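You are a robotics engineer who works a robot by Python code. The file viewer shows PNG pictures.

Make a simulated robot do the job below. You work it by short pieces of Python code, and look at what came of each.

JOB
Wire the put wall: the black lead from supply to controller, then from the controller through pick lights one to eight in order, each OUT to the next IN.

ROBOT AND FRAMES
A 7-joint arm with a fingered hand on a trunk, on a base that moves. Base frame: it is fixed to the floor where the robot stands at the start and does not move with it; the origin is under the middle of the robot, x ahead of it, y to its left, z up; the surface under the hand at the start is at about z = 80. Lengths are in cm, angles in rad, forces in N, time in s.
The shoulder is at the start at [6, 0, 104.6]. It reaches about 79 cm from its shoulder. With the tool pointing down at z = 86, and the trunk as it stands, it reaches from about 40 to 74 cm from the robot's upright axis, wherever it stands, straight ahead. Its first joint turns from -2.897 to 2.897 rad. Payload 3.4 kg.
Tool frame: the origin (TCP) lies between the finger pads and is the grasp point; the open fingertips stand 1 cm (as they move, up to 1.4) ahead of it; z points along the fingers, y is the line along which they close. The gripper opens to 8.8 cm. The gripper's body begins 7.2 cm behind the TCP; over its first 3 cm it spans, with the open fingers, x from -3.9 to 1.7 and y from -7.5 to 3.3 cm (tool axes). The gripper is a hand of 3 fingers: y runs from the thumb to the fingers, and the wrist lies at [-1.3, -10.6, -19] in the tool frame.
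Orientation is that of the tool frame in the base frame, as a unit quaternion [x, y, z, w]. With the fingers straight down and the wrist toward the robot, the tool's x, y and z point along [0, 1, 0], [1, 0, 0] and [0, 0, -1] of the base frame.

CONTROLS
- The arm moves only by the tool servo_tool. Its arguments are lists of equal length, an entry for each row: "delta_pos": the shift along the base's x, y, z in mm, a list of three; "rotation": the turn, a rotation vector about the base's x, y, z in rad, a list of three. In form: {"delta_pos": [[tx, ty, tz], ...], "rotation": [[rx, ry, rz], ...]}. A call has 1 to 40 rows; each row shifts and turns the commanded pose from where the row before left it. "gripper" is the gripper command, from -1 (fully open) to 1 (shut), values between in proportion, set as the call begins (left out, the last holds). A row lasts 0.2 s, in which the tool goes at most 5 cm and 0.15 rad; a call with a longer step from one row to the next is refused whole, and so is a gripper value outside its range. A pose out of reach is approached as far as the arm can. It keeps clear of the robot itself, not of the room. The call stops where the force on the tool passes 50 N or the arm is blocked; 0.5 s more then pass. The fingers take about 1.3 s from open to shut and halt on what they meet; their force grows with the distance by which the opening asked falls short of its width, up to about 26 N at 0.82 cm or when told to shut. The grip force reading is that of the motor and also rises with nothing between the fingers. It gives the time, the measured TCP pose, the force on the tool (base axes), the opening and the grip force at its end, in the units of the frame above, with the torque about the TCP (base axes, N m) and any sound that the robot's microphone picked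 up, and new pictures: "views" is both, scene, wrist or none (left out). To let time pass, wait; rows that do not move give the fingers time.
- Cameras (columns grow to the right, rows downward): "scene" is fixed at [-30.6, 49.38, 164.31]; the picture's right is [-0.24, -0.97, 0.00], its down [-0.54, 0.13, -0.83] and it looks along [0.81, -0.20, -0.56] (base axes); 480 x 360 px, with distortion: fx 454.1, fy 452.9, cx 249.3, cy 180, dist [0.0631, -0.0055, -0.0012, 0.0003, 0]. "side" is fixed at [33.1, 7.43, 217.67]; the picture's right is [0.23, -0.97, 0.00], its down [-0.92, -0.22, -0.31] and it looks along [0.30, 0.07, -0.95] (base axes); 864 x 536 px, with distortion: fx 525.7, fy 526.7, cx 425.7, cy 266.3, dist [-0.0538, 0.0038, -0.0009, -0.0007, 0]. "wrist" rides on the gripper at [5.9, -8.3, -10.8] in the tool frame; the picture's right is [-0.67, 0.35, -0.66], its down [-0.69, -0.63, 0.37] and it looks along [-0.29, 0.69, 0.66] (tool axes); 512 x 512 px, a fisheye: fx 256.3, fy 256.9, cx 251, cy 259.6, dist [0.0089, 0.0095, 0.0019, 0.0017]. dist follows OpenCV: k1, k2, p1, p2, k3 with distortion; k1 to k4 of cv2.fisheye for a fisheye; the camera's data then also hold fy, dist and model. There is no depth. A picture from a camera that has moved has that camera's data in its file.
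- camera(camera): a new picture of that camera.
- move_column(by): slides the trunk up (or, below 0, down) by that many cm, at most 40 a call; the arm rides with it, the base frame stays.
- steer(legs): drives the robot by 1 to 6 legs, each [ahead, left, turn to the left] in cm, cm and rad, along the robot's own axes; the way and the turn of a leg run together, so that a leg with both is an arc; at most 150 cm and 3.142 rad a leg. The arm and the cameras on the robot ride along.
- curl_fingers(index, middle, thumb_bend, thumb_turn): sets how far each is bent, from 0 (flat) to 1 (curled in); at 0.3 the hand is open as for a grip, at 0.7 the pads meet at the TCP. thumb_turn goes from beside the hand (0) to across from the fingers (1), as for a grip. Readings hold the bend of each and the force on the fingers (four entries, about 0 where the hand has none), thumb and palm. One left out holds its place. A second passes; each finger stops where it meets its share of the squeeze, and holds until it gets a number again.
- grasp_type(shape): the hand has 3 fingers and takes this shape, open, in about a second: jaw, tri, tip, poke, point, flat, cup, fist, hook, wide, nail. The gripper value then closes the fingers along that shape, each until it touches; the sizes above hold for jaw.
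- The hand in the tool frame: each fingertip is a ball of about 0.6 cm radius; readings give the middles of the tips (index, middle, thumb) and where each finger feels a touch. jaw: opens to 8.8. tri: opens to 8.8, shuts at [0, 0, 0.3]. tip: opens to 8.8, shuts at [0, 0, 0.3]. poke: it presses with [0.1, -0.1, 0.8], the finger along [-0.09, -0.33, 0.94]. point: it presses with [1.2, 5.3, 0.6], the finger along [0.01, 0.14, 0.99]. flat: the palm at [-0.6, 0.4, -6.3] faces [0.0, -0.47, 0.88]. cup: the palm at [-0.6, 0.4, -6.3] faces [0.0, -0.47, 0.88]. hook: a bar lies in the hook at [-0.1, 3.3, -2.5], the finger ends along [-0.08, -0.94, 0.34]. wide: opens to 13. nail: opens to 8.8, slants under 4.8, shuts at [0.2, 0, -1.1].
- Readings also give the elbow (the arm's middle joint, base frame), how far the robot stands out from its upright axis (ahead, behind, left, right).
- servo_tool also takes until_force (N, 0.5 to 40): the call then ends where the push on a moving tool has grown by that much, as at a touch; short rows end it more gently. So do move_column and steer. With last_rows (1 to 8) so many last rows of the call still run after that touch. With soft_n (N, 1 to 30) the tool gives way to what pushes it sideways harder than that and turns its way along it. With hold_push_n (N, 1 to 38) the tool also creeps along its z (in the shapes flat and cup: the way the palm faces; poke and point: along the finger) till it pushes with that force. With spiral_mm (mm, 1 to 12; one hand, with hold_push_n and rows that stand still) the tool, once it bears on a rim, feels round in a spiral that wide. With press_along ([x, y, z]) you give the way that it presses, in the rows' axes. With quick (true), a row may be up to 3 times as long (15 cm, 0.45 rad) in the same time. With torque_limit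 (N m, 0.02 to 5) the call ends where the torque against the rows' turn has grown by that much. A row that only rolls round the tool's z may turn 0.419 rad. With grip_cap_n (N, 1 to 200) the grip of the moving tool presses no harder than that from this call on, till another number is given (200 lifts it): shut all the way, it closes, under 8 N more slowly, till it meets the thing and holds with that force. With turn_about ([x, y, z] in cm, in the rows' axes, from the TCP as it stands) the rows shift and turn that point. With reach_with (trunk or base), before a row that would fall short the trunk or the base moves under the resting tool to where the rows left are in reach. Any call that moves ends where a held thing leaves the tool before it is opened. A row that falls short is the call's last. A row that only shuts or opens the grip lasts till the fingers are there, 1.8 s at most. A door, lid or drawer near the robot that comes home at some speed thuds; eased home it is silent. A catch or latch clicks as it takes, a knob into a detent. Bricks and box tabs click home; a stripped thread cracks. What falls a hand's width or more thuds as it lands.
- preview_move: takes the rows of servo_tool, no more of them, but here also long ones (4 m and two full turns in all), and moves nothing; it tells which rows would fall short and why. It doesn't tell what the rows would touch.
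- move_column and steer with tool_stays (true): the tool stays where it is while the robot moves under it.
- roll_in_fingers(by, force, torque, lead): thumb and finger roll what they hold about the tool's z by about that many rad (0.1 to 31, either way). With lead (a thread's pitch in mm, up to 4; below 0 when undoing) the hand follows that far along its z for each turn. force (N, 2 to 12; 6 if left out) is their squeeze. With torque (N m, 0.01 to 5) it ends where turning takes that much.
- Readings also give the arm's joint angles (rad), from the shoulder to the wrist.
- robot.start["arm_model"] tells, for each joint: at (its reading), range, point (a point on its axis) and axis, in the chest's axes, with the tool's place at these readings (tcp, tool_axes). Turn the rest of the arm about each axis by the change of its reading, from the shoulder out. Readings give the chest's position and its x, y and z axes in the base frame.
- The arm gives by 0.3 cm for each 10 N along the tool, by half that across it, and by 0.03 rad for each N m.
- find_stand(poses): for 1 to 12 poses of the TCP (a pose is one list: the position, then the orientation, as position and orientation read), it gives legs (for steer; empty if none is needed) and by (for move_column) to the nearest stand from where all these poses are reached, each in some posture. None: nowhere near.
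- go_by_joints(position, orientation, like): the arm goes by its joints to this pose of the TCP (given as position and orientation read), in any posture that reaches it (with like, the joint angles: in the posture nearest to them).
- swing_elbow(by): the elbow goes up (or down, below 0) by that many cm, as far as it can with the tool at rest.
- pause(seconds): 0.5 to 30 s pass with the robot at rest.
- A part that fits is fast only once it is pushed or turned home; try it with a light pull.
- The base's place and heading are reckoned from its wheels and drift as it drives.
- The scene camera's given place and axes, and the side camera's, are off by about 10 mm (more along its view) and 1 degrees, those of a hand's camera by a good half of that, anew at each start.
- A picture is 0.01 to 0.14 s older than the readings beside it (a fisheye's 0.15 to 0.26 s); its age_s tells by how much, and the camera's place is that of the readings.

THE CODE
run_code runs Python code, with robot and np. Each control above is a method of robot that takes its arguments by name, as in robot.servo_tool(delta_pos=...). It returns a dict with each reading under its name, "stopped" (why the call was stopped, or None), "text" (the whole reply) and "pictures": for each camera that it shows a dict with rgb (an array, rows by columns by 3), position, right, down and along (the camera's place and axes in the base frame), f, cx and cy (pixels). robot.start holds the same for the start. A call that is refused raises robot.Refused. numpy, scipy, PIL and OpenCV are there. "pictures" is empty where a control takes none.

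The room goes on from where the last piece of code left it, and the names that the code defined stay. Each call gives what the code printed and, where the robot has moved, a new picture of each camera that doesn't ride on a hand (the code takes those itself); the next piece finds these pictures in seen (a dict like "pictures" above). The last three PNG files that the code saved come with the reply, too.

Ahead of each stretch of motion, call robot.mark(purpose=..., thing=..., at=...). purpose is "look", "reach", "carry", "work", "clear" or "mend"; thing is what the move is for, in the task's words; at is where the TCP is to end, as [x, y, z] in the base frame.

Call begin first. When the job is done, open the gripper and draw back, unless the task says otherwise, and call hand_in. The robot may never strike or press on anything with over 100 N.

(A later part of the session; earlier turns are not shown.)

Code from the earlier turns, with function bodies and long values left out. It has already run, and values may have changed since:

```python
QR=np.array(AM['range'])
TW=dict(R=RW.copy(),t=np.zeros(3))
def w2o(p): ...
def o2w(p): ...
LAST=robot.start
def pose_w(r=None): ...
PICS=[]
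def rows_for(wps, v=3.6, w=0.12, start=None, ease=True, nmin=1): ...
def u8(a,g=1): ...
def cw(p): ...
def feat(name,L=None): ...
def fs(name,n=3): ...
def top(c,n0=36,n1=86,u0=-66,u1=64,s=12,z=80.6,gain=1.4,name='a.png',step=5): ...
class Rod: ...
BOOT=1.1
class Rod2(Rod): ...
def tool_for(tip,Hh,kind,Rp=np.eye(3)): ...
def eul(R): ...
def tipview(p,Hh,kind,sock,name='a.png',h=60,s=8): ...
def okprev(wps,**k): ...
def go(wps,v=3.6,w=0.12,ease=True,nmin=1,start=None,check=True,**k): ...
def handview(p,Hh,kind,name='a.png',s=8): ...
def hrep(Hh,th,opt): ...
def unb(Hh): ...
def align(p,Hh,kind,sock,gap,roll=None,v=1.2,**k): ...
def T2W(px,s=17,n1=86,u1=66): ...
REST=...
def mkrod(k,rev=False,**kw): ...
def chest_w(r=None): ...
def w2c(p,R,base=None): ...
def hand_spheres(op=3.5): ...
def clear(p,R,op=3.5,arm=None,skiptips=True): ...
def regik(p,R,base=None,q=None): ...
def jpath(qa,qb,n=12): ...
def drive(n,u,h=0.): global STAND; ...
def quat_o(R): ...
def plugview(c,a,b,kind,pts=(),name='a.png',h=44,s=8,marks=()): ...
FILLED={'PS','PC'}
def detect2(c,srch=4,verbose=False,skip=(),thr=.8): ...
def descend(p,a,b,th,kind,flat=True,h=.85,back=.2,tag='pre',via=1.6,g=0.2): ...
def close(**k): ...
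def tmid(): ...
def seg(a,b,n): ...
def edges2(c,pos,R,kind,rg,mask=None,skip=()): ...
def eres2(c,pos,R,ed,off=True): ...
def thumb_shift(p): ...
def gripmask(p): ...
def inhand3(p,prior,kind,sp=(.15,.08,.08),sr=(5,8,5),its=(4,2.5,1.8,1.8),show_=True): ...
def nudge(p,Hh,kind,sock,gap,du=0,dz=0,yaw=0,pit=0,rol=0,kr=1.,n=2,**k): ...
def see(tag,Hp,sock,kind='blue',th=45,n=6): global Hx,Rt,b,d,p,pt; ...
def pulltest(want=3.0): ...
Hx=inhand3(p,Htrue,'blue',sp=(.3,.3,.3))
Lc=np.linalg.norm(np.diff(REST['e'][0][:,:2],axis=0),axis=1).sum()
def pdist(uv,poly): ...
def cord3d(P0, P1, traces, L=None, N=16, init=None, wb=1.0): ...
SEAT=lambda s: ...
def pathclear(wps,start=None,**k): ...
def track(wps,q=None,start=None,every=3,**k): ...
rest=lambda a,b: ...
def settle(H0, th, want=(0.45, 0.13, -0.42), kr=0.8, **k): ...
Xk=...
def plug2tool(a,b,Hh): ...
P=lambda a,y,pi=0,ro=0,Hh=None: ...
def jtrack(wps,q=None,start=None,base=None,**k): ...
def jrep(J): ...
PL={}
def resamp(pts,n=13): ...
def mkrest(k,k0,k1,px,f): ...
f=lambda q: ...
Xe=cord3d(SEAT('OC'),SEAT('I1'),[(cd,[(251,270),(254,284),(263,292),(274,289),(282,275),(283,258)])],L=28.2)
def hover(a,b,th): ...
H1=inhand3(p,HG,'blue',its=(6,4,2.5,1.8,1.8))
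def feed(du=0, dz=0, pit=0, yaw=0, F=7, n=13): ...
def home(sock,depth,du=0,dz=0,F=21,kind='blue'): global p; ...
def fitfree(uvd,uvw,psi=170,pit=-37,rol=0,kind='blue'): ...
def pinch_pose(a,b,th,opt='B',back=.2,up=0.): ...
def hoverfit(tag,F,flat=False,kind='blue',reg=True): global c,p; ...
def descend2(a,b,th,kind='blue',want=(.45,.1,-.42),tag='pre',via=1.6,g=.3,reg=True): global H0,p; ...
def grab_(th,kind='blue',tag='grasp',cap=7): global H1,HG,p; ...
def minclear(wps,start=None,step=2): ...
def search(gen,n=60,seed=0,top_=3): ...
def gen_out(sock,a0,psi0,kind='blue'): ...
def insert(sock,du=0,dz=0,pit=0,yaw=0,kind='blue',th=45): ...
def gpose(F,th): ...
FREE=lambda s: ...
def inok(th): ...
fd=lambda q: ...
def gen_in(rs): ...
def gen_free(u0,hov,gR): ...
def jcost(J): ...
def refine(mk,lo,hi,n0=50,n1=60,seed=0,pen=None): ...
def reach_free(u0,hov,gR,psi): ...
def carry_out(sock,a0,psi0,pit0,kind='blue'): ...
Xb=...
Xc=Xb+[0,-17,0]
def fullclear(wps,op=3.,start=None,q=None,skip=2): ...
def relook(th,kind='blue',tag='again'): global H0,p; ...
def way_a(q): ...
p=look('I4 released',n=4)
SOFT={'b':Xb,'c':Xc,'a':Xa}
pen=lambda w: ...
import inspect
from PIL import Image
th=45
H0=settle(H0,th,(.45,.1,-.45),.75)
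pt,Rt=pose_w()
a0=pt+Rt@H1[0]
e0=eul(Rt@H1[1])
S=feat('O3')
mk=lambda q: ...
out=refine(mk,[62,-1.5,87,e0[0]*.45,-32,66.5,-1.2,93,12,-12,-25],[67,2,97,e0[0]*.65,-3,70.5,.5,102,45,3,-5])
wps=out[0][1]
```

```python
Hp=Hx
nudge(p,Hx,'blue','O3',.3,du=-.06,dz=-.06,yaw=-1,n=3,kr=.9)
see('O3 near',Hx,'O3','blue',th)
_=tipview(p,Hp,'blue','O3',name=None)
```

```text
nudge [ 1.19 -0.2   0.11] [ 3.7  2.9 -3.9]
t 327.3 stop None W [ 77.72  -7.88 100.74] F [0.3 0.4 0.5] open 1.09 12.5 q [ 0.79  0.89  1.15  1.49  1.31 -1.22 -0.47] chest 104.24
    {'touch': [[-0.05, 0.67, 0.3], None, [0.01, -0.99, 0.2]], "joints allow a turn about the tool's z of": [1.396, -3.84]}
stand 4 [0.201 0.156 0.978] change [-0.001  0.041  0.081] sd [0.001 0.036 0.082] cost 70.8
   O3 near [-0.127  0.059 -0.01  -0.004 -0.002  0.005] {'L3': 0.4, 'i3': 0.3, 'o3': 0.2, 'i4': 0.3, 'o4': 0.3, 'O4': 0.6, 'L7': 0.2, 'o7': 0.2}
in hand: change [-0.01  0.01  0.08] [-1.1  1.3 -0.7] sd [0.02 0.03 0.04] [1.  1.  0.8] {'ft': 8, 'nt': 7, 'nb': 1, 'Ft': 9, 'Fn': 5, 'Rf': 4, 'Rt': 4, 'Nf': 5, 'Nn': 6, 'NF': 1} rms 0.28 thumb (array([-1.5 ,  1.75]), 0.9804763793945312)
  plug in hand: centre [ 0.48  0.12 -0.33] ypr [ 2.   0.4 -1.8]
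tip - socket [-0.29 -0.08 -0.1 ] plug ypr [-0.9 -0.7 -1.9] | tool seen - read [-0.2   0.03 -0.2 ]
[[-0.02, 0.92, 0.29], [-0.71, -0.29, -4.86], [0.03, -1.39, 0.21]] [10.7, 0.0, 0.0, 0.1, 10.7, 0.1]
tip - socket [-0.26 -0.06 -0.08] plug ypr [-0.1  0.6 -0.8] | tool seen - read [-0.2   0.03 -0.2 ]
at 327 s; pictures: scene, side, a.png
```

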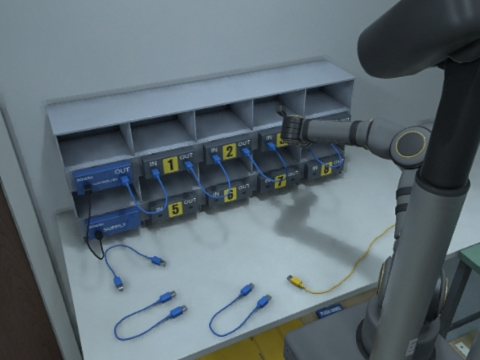

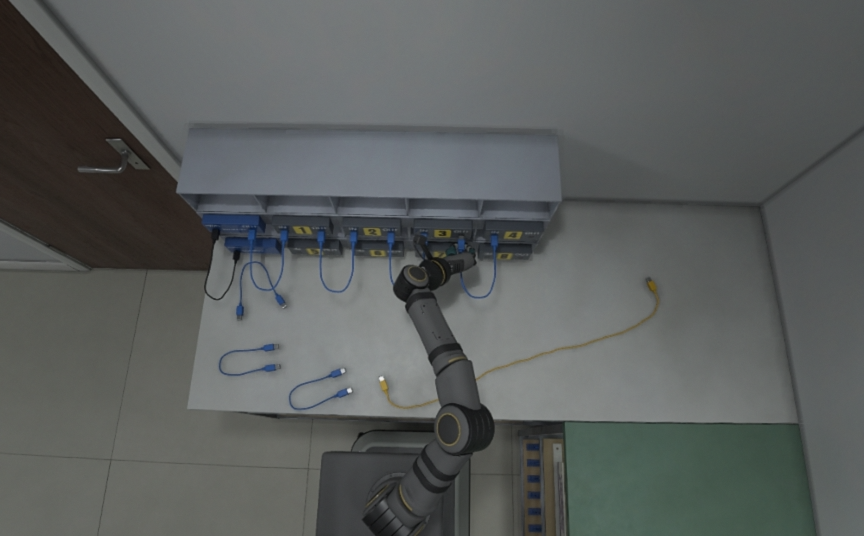

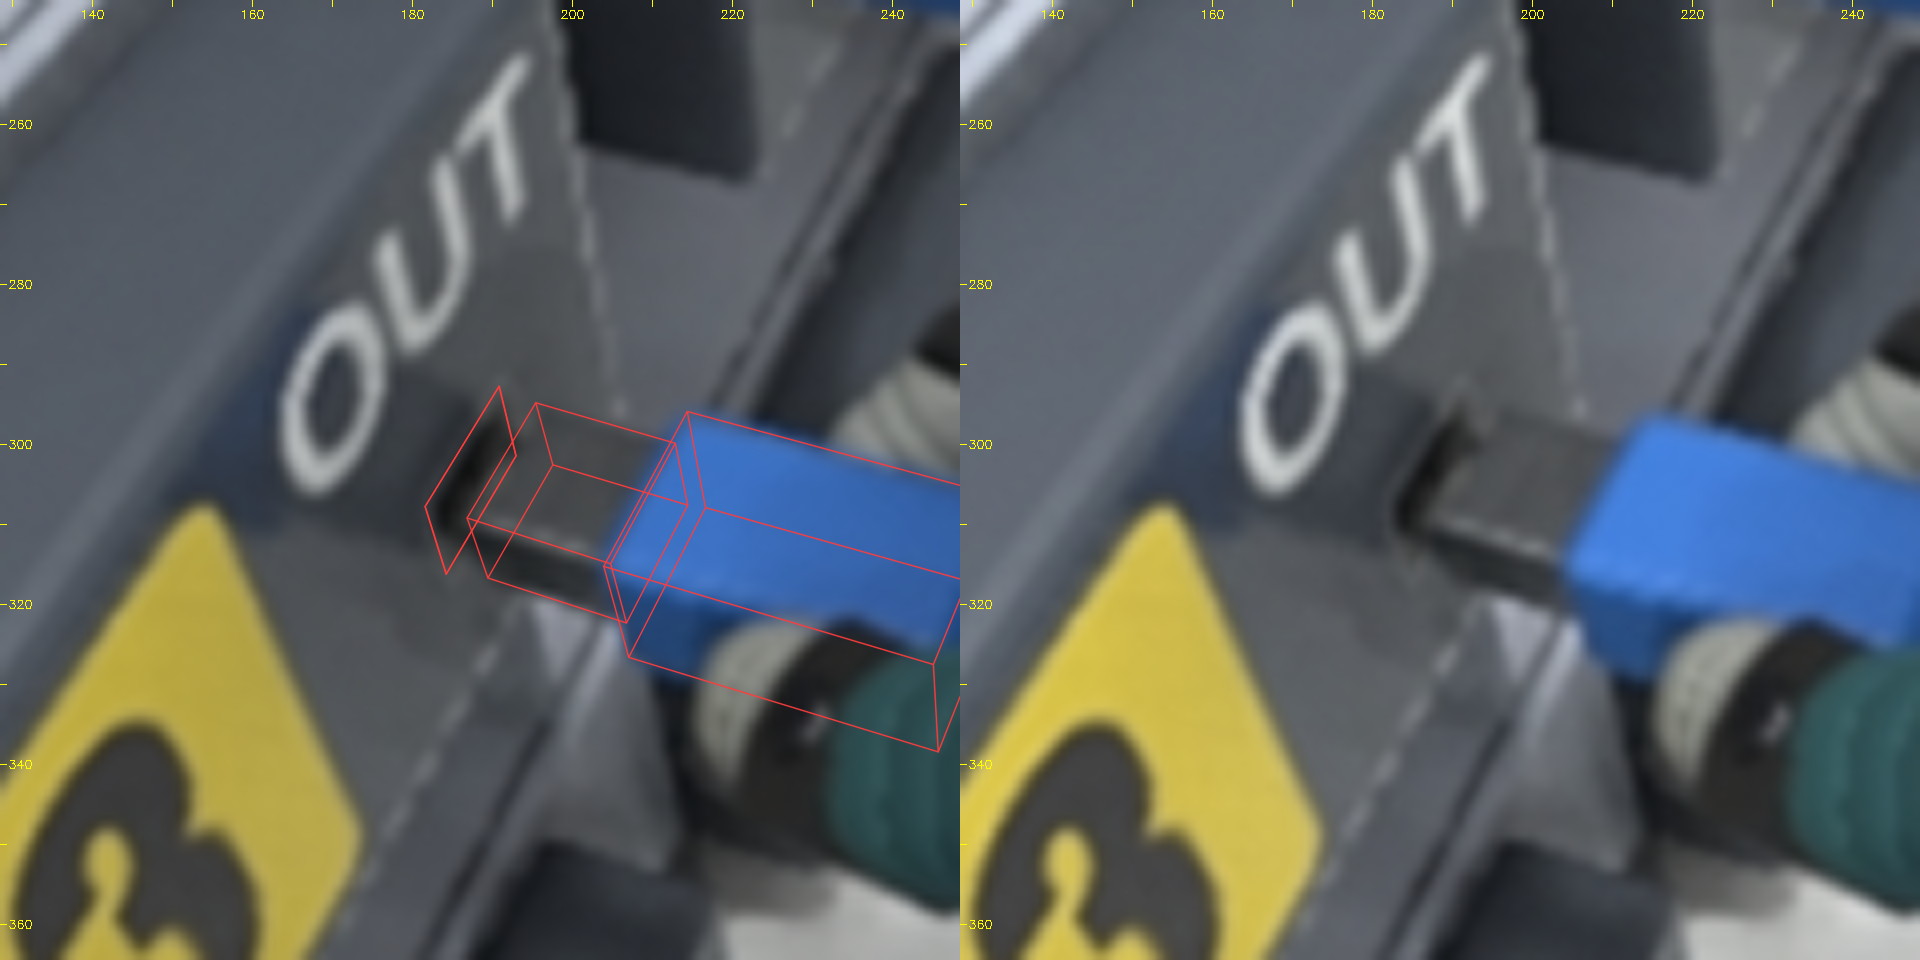

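```python
robot.mark(purpose='work',thing='plug into light three OUT',at=[float(v) for v in w2o(pose_w()[0]+[1.5,0,0])])
ok=insert('O3',du=.01,dz=.03,pit=0,yaw=0,kind='blue',th=th); print(ok,FILLED)
```

```text
t 330.5 stop stopped in row 14: the force on the tool changed by as much as was asked; the commanded pose now lies on the row's line, as far along as the tool got W [ 78.44  -7.96 100.73] F [-3.1  0.7 -0.2] open 1.08 12.1 q [ 0.76  0.92  1.14  1.42  1.32 -1.22 -0.51] chest 104.24
    {'touch': [[0.05, 0.66, 0.26], None, [0.03, -1.02, 0.2]], "joints allow a turn about the tool's z of": [1.222, -3.665], 'stopped in row 14': "the force on the tool changed by as much as was asked; the commanded pose now lies on the row's line, as far along as the tool got"}
stand 4 [0.202 0.141 0.926] change [ 0.001 -0.015 -0.052] sd [0.001 0.037 0.085] cost 64.4
   O3 fed [ 0.04  -0.089  0.006 -0.     0.    -0.003] {'L3': 0.3, 'i3': 0.3, 'o3': 0.3, 'i4': 0.3, 'o4': 0.2, 'O4': 1.4, 'L7': 0.2, 'o7': 0.2}
in hand: change [-0.08  0.03  0.05] [-1.2 -1.4  4.1] sd [0.02 0.03 0.04] [1.2 1.  0.8] {'ft': 8, 'nt': 4, 'nb': 1, 'Ft': 9, 'Fn': 5, 'Rf': 4, 'Rt': 3, 'Nf': 2, 'Nn': 4, 'NF': 5} rms 0.21 thumb (array([-0.25,  2.  ]), 0.973863959312439)
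  plug in hand: centre [ 0.4   0.14 -0.36] ypr [ 6.2  1.5 -3.1]
tip - socket [ 0.68 -0.04 -0.05] plug ypr [ 2.9 -0.1 -2.7] | tool seen - read [ 0.05  0.01 -0.13]
[[-0.02, 0.92, 0.29], [-0.71, -0.29, -4.86], [-0.09, -1.19, 0.21]] [10.5, 0.0, 0.0, 0.1, 11.8, 0.0]
t 333.2 stop None W [ 79.56  -7.84 100.9 ] F [-19.1   3.2   0.6] open 0.74 26.4 q [ 0.7   0.95  1.12  1.33  1.32 -1.23 -0.55] chest 104.26
    {'touch': [[-0.07, 0.67, 0.41], None, [-0.53, -0.82, 0.1]], "joints allow a turn about the tool's z of": [0.873, -3.316], 'heard': 'snap'}
t 334.5 stop None W [ 79.27  -7.86 100.65] F [ 2.  -0.7  2.2] open 0.74 25.9 q [ 0.73  0.93  1.12  1.38  1.32 -1.22 -0.52] chest 104.39
    {'mean force': [0.99, 0.13, 2.26], 'touch': [[0.06, 0.77, 0.38], None, [-0.28, -0.88, 0.12]], "joints allow a turn about the tool's z of": [1.047, -3.491]}
PULL 1.17 [ 1.  -0.1  2.3] None
t 335.6 stop None W [ 79.26  -7.86 100.64] F [3.8 0.2 3.6] open 0.74 25.3 q [ 0.73  0.93  1.12  1.39  1.32 -1.22 -0.52] chest 104.39
    {'mean force': [3.68, 1.15, 3.2], 'touch': [[0.11, 0.71, 0.47], None, [-0.32, -0.91, 0.16]], "joints allow a turn about the tool's z of": [1.047, -3.491]}
PULL 0.13 [3.8 0.4 3.2] None
stand 4 [0.202 0.117 0.877] change [ 0.    -0.024 -0.049] sd [0.001 0.037 0.09 ] cost 54.6
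   O3 home [ 0.071  0.024 -0.023 -0.001  0.    -0.   ] {'L3': 0.3, 'i3': 0.4, 'o3': 0.2, 'i4': 0.5, 'L7': 0.1, 'o7': 0.5}
True {'O1', 'I2', 'O2', 'OC', 'PC', 'O3', 'PS', 'I1', 'I3', 'I4'}
at 336 s; pictures: scene, side, b.png, a.png
```

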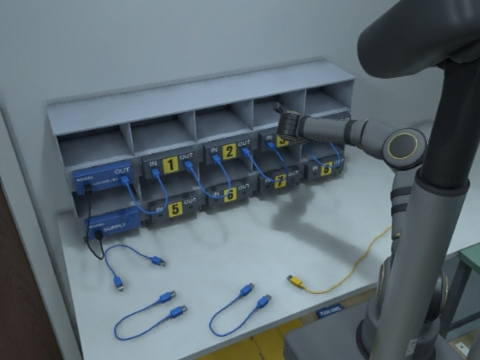

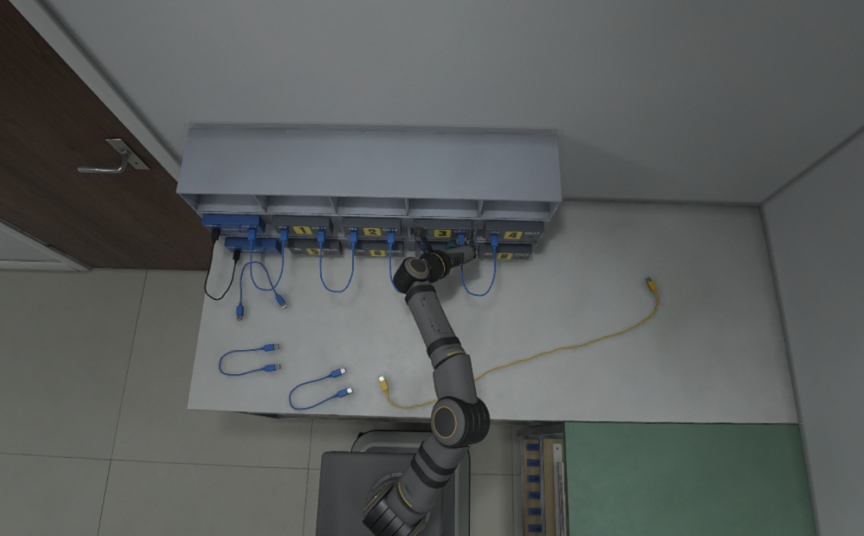

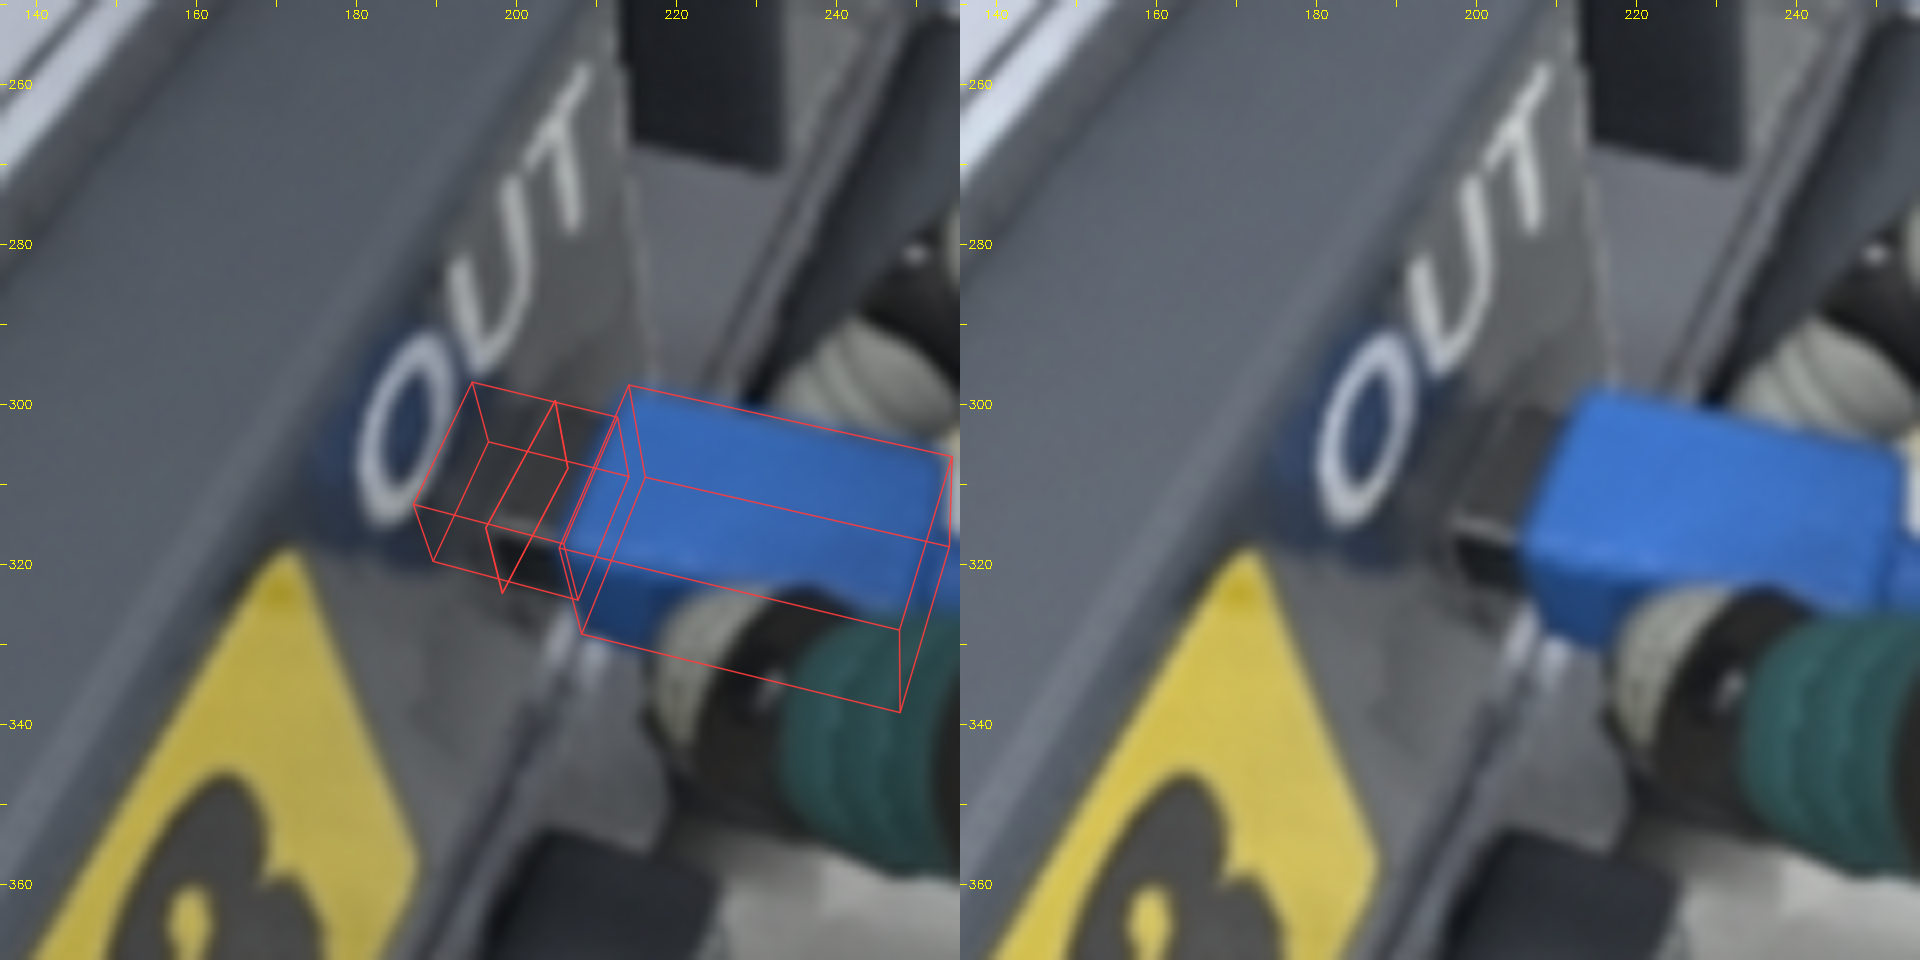

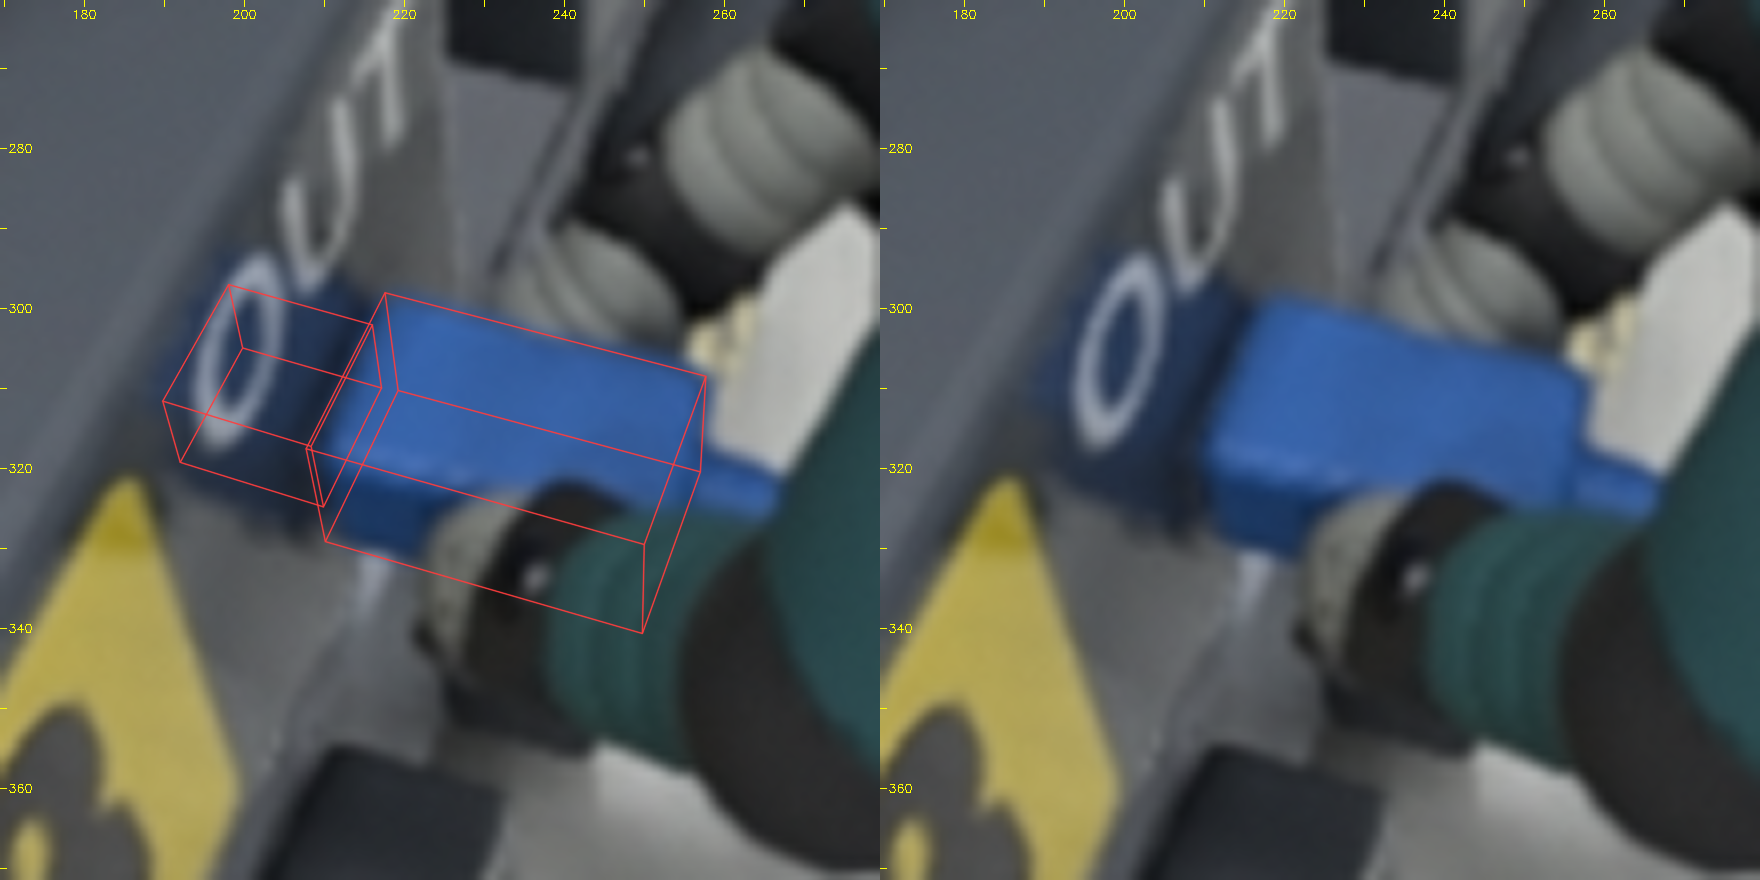

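```python
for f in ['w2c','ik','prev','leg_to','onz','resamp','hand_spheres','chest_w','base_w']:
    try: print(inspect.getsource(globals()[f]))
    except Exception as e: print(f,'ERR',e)
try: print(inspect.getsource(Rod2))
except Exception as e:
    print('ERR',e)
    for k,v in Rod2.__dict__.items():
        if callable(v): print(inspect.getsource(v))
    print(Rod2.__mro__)
cs=fs('side'); top(cs,36,86,-70,64,s=12)
```

```text
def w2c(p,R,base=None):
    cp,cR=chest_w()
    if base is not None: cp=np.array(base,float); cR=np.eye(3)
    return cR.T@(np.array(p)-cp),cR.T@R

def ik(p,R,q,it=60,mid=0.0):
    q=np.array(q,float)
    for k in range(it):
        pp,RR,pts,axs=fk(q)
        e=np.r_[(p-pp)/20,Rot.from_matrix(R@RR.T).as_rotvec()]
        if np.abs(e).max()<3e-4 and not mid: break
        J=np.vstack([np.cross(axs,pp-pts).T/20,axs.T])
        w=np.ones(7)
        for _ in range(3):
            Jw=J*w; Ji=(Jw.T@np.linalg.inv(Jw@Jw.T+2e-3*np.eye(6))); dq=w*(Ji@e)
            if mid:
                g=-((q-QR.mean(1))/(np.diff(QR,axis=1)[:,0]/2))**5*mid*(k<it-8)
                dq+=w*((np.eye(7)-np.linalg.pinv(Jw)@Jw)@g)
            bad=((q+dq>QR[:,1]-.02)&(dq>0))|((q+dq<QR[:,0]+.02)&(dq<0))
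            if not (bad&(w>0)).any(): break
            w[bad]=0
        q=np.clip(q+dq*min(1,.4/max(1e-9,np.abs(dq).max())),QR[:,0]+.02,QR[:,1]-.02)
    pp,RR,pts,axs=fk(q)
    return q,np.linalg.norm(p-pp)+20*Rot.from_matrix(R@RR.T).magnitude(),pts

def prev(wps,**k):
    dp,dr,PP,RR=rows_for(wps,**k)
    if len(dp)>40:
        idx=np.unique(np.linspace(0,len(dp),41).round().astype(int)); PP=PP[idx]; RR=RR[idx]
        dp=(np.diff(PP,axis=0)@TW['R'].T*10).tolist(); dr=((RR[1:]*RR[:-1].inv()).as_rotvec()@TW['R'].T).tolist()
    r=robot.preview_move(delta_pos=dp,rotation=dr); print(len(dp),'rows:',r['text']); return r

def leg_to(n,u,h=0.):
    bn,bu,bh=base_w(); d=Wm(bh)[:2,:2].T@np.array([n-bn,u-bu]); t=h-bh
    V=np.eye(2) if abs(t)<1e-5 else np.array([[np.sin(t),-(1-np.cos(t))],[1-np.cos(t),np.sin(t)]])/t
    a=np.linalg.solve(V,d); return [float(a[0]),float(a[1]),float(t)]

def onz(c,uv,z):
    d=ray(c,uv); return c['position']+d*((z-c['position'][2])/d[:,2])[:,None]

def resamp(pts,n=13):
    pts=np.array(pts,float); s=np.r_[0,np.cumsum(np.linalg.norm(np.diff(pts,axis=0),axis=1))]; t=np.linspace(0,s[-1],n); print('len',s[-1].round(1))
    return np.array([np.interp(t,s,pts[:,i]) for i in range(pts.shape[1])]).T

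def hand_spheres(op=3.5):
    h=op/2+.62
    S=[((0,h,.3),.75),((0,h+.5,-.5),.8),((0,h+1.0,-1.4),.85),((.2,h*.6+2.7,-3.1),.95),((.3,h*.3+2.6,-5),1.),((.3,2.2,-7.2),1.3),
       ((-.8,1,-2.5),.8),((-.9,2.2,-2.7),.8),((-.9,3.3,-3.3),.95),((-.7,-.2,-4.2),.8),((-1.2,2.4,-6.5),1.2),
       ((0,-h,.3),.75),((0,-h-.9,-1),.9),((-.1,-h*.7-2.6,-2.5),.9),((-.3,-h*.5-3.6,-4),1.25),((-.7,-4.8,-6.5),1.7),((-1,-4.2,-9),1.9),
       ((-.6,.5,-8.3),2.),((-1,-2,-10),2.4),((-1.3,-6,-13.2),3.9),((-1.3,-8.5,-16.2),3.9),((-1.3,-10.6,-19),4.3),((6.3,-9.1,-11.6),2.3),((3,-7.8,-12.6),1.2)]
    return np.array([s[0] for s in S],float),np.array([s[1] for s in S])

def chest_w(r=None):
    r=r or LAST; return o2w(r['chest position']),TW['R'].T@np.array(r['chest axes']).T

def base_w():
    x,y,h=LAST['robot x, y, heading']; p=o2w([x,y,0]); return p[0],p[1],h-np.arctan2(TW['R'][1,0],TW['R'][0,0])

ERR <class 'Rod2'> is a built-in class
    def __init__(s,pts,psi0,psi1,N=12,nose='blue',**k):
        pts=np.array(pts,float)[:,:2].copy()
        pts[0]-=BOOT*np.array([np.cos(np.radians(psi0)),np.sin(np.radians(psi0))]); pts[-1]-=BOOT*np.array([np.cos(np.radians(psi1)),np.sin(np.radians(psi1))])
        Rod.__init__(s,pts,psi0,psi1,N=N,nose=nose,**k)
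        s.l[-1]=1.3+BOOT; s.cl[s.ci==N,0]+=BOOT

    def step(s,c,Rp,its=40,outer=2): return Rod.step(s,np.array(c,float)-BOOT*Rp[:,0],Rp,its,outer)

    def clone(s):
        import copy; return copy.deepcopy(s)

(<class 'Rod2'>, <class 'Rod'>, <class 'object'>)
at 336 s; pictures: a.png
```

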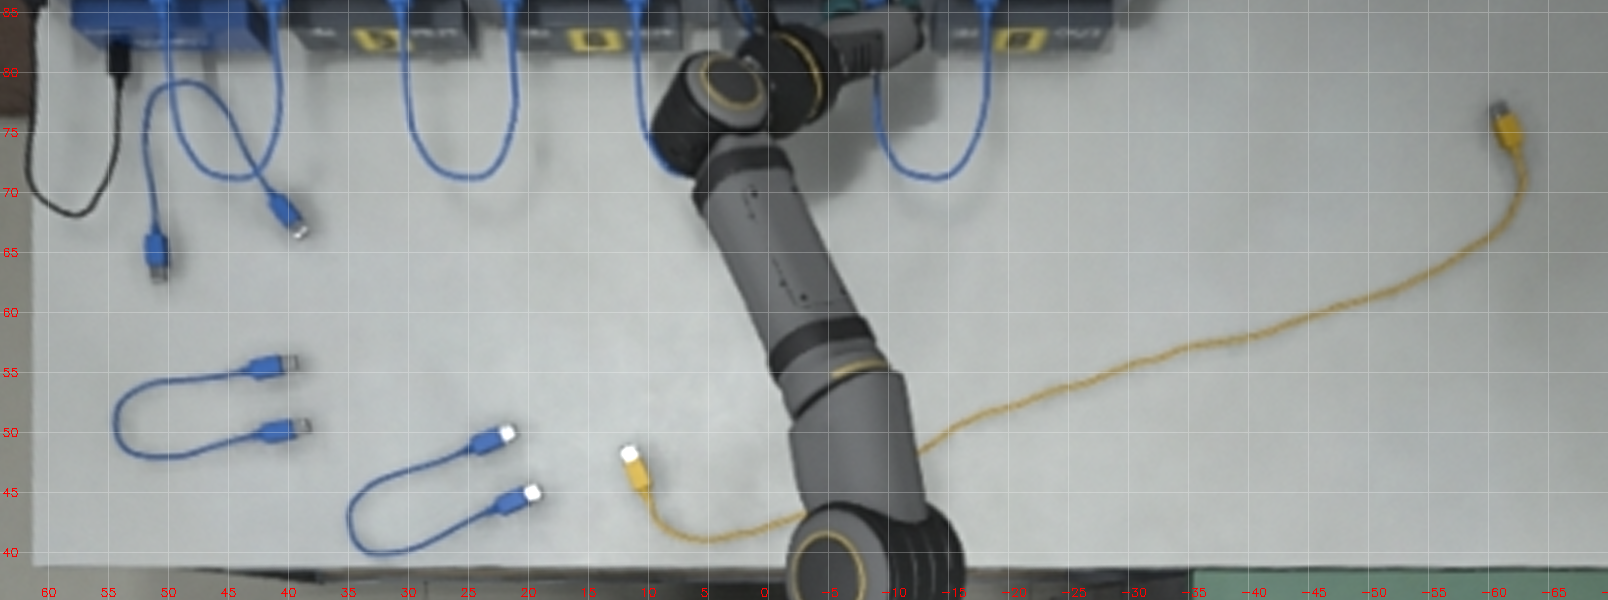

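```python
print(BOOT,Lc)
ypx=[(652,518),(660,530),(680,538),(705,540),(740,535),(800,516),(860,485),(920,452),(960,423),(1010,407),(1070,390),(1130,367),(1190,347),(1250,337),(1310,316),(1370,297),(1430,272),(1480,245),(1505,226),(1519,200),(1522,175)]
fpx=lambda q:np.array([86-q[1]/12,64-q[0]/12])
mkrest('y','y1','y2',ypx,fpx); print(REST['y'])
print(QR, robot.start['arm_model'])
```

```text
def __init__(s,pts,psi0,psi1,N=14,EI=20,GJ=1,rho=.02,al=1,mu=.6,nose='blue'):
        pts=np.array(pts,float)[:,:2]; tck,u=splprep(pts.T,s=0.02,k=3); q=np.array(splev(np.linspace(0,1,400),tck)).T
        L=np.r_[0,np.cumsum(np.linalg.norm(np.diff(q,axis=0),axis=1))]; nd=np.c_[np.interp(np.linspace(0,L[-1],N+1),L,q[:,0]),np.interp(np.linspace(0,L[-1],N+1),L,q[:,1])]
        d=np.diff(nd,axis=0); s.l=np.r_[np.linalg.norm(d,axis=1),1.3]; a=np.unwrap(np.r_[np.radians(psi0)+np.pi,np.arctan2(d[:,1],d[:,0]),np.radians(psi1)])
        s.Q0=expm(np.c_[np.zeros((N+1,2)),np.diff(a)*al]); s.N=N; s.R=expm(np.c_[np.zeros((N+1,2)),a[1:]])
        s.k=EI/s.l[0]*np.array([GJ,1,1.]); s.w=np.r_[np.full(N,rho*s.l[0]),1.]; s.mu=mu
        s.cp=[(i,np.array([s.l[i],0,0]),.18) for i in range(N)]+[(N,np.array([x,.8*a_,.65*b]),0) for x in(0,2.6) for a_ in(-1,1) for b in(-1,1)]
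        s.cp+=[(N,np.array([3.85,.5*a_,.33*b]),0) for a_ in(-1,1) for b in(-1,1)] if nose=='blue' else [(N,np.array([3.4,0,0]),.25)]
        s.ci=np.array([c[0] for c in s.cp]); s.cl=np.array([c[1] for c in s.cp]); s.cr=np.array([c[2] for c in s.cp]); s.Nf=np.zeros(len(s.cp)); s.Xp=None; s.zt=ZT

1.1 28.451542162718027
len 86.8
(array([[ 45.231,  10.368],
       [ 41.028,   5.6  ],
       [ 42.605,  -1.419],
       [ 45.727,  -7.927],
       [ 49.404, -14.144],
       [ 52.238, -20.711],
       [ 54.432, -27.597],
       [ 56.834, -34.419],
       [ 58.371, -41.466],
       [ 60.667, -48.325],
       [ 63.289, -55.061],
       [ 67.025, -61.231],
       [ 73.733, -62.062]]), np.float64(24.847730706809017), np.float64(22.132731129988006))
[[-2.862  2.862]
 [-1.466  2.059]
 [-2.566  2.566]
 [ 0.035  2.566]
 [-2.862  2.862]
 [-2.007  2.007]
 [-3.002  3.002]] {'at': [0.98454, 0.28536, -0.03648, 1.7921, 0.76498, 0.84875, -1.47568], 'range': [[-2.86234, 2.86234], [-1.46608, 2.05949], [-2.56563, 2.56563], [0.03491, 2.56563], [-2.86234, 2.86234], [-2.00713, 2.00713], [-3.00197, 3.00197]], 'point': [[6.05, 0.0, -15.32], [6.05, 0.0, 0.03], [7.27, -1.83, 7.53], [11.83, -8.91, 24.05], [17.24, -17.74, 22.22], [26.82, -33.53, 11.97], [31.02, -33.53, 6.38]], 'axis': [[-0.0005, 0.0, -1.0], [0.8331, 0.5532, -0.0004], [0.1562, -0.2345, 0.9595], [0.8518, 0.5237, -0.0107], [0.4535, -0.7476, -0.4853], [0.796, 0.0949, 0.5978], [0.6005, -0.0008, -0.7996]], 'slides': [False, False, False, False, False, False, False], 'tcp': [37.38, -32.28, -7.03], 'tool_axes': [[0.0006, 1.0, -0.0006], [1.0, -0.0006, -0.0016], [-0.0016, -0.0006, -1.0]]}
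at 336 s; pictures: none, as the robot has not moved
```

```python
p0,R0=pose_w(); cp,cR=chest_w(); print(p0,cp)
Xa=Xb+[0,-34,0]; SOFT={'k':Xk,'e':Xe,'b':Xb,'c':Xc,'a':Xa}
def emul(wps_pre,base,wps):
    # preview of a path for another stand: shift the later waypoints the other way
    sh=cp-np.array(base); w=wps_pre+[(np.array(a)+sh,R) for a,R in wps]
    dp,dr,PP,RR=rows_for(w); idx=np.unique(np.linspace(0,len(dp),41).round().astype(int)); PP=PP[idx]; RR=RR[idx]
    r=robot.preview_move(delta_pos=(np.diff(PP,axis=0)@TW['R'].T*10).tolist(),rotation=((RR[1:]*RR[:-1].inv()).as_rotvec()@TW['R'].T).tolist())
    return jtrack(w),r['text'].split('\n')[0][:200]
pre=[(p0+[-2.5,0.3,2.6],None),(p0+[-8,1,4],None)]
for th in (62,):
  gp,gR=gpose(PL['y1'],th); hov=gp+gR@[1.2,-2.8,-4.6]+[0,0,1.]
  for base in [(12.4,16,104.4),(12.4,24,104.4),(12.4,30,104.4),(6,16,104.4),(6,24,104.4),(0,5,104.4),(0,16,104.4),(-4,5,104.4),(-4,16,104.4),(-8,8,104.4),(12.4,16,120),(12.4,24,118),(6,16,115)]:
    J,t=emul(pre,base,[(hov,gR),(gp,None)]); wr=gp+gR@[-1.3,-10.6,-19]-np.array(base)-[6,0,0]
    print(base,'wrist',np.linalg.norm(wr).round(1),t); jrep(J)
```

```text
[ 79.293  -7.85  100.64 ] [ 12.432   5.548 104.39 ]
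(12.4, 16, 104.4) wrist 17.5 would fall short: row 8, 9, 10, 11, 12, 13, 14 (row 8: joint 4 at its end (1 is at the shoulder); short by 1.8 cm and 0.017 rad; the last pose is in reach with the trunk moved by -40.0 cm; with reach_
n 17 len 7.5 vmax 1.42 lim 0.02 err 21.03 q [-0.74  1.65 -0.33  2.44  0.84 -1.78  2.24] elbow z min -9.0
(12.4, 24, 104.4) wrist 20.5 would fall short: row 8, 9, 10, 11, 12, 13, 14 (row 8: joint 4 at its end (1 is at the shoulder); short by 1.3 cm and 0.017 rad; the last pose is in reach with the trunk moved by -35.0 cm; with reach_
n 17 len 6.33 vmax 1.1 lim 0.06 err 16.54 q [ 2.8   1.85  0.69  2.43  1.53  0.05 -2.65] elbow z min -10.0
(12.4, 30, 104.4) wrist 24.2 would fall short: row 8, 9, 10, 11, 12, 13, 14 (row 8: joint 4 at its end (1 is at the shoulder); short by 1.1 cm and 0.017 rad; another posture of the arm reaches the last pose; with reach_with the r
n 17 len 6.84 vmax 0.65 lim 0.02 err 13.48 q [ 2.38  1.34  0.81  2.53  2.26  0.49 -2.85] elbow z min -6.0
(6, 16, 104.4) wrist 21.0 would fall short: row 8, 9, 10, 11, 12 (row 8: joint 4 at its end (1 is at the shoulder); short by 2.9 cm and 0.052 rad; the last pose is in reach with the trunk moved by -35.0 cm; with reach_with the
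n 15 len 6.76 vmax 0.78 lim 0.02 err 15.16 q [ 0.13  1.05 -0.07  2.49  0.07 -1.68  1.38] elbow z min 5.0
(6, 24, 104.4) wrist 23.5 would fall short: row 8, 9, 10, 11, 12 (row 8: joint 4 at its end (1 is at the shoulder); short by 2.2 cm and 0.035 rad; the last pose is in reach with the trunk moved by -45.0 cm; with reach_with the
n 15 len 5.39 vmax 0.75 lim 0.09 err 12.16 q [ 2.28  1.79  0.85  2.47 -0.44 -0.58 -0.39] elbow z min -8.0
(0, 5, 104.4) wrist 26.4 would fall short: row 9, 10, 11, 12, 13 (row 9: joint 4 at its end (1 is at the shoulder); short by 0.3 cm and 0.0 rad; another posture of the arm reaches the last pose; with reach_with the robot look
n 16 len 4.6 vmax 0.44 lim 0.07 err 6.19 q [ 0.18  0.9   0.46  2.44  0.48 -1.47  1.  ] elbow z min 13.0
(0, 16, 104.4) wrist 25.4 would fall short: row 8, 9, 10, 11 (row 8: joint 4 at its end (1 is at the shoulder); short by 1.5 cm and 0.035 rad; another posture of the arm reaches the last pose; with reach_with the robot looks f
n 14 len 5.07 vmax 0.75 lim 0.02 err 10.25 q [ 0.78  0.92  0.48  2.49 -0.03 -1.35  0.85] elbow z min 10.0
(-4, 5, 104.4) wrist 29.5 every row is in reach
n 15 len 3.7 vmax 0.28 lim 0.03 err 1.39 q [ 0.45  1.03  0.66  2.32  0.37 -1.44  0.74] elbow z min 11.0
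(-4, 16, 104.4) wrist 28.6 would fall short: row 9, 10, 11 (row 9: joint 4 at its end (1 is at the shoulder); short by 1.6 cm and 0.035 rad; another posture of the arm reaches the last pose; with reach_with the robot looks for 
n 14 len 3.76 vmax 0.35 lim 0.04 err 3.83 q [ 0.92  1.03  0.66  2.36 -0.01 -1.24  0.65] elbow z min 11.0
(-8, 8, 104.4) wrist 32.2 every row is in reach
n 14 len 3.28 vmax 0.19 lim 0.11 err 0.01 q [ 0.64  1.11  0.74  2.2   0.25 -1.32  0.59] elbow z min 9.0
(12.4, 16, 120) wrist 32.1 would fall short: row 9, 10, 11, 12, 13, 14, 15, 16, 17 (row 9: joint 4 at its end (1 is at the shoulder); short by 3.0 cm and 0.035 rad; the last pose is in reach with the trunk moved by 5.0 cm; with
n 20 len 6.51 vmax 0.61 lim 0.02 err 12.83 q [-0.24  1.7  -0.16  2.21  0.43 -1.81  1.74] elbow z min -7.0
(12.4, 24, 118) wrist 32.0 would fall short: row 9, 10, 11, 12, 13, 14, 15, 16 (row 9: joint 4 at its end (1 is at the shoulder); short by 4.1 cm and 0.052 rad; the last pose is in reach with the trunk moved by 5.0 cm; with rea
n 19 len 7.81 vmax 1.44 lim 0.05 err 16.17 q [ 2.67  1.98  0.45  2.21 -1.21 -0.33 -0.08] elbow z min -13.0
(6, 16, 115) wrist 29.7 would fall short: row 9, 10, 11, 12, 13, 14, 15 (row 9: joint 4 at its end (1 is at the shoulder); short by 2.5 cm and 0.035 rad; the last pose is in reach with the trunk moved by 5.0 cm; with reach_w
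n 18 len 5.54 vmax 0.48 lim 0.06 err 9.89 q [ 0.52  1.36  0.15  2.31 -0.14 -1.68  1.03] elbow z min 2.0
at 336 s; pictures: scene, side
```

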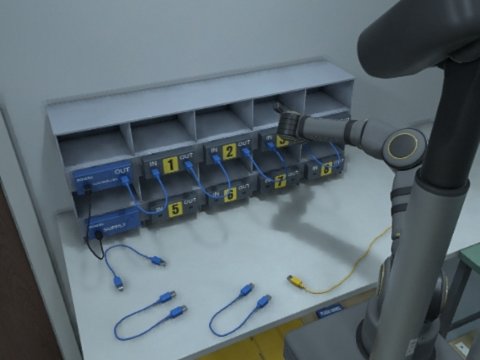

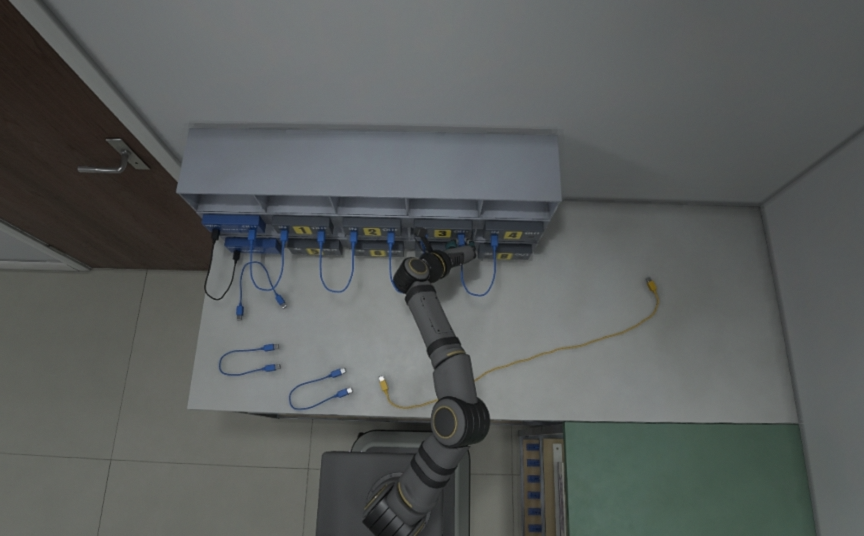

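```python
print(o2w([0,0,0]), {k:v for k,v in LAST.items() if 'stands out' in k or 'out from' in k or 'ahead' in k}, list(LAST.keys()))
L=[]
for i,q in enumerate(PICS):
    try:
        cc=cw(q); L.append((round(float(cc['along'][0]),2),i,q.get('tag'),q['stand'],np.round(cc['position'],0).tolist()))
    except Exception as e: pass
L.sort(); print(L[:8])
ims=[PICS[i]['rgb'] for _,i,_,_,_ in L[:3]]
Image.fromarray(np.hstack([u8(x.astype(float),1.5) for x in ims])).resize((1920,640)).save('a.png')
```

```text
[-0.291 -0.836  0.   ] {'stands out': [68.0, 26.9, 26.4, 27.0]} ['stopped', 'text', 't', 'position', 'orientation', 'contact_force', 'mean force', 'moment', 'opening', 'finger_force', 'shape', 'bend', 'finger forces', 'fingertips', 'touch', 'joint angles', 'elbow', "joints allow a turn about the tool's z of", 'trunk travel left (down, up)', 'robot x, y, heading', 'stands out', 'chest position', 'chest axes', 'pictures']
[(-0.4, 64, 'hover b2', 3, [74.0, 16.0, 98.0]), (-0.4, 66, 'grasp b2', 3, [74.0, 13.0, 93.0]), (-0.39, 65, 'pre b2', 3, [74.0, 13.0, 93.0]), (-0.15, 80, 'hover c2', 4, [60.0, 8.0, 98.0]), (-0.14, 81, 'pre c2', 4, [60.0, 4.0, 93.0]), (-0.14, 82, 'grasp c2', 4, [60.0, 4.0, 93.0]), (-0.02, 8, 'hang k', 1, [59.0, 14.0, 123.0]), (-0.02, 9, 'stand2', 2, [64.0, 67.0, 127.0])]
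at 336 s; pictures: a.png
```

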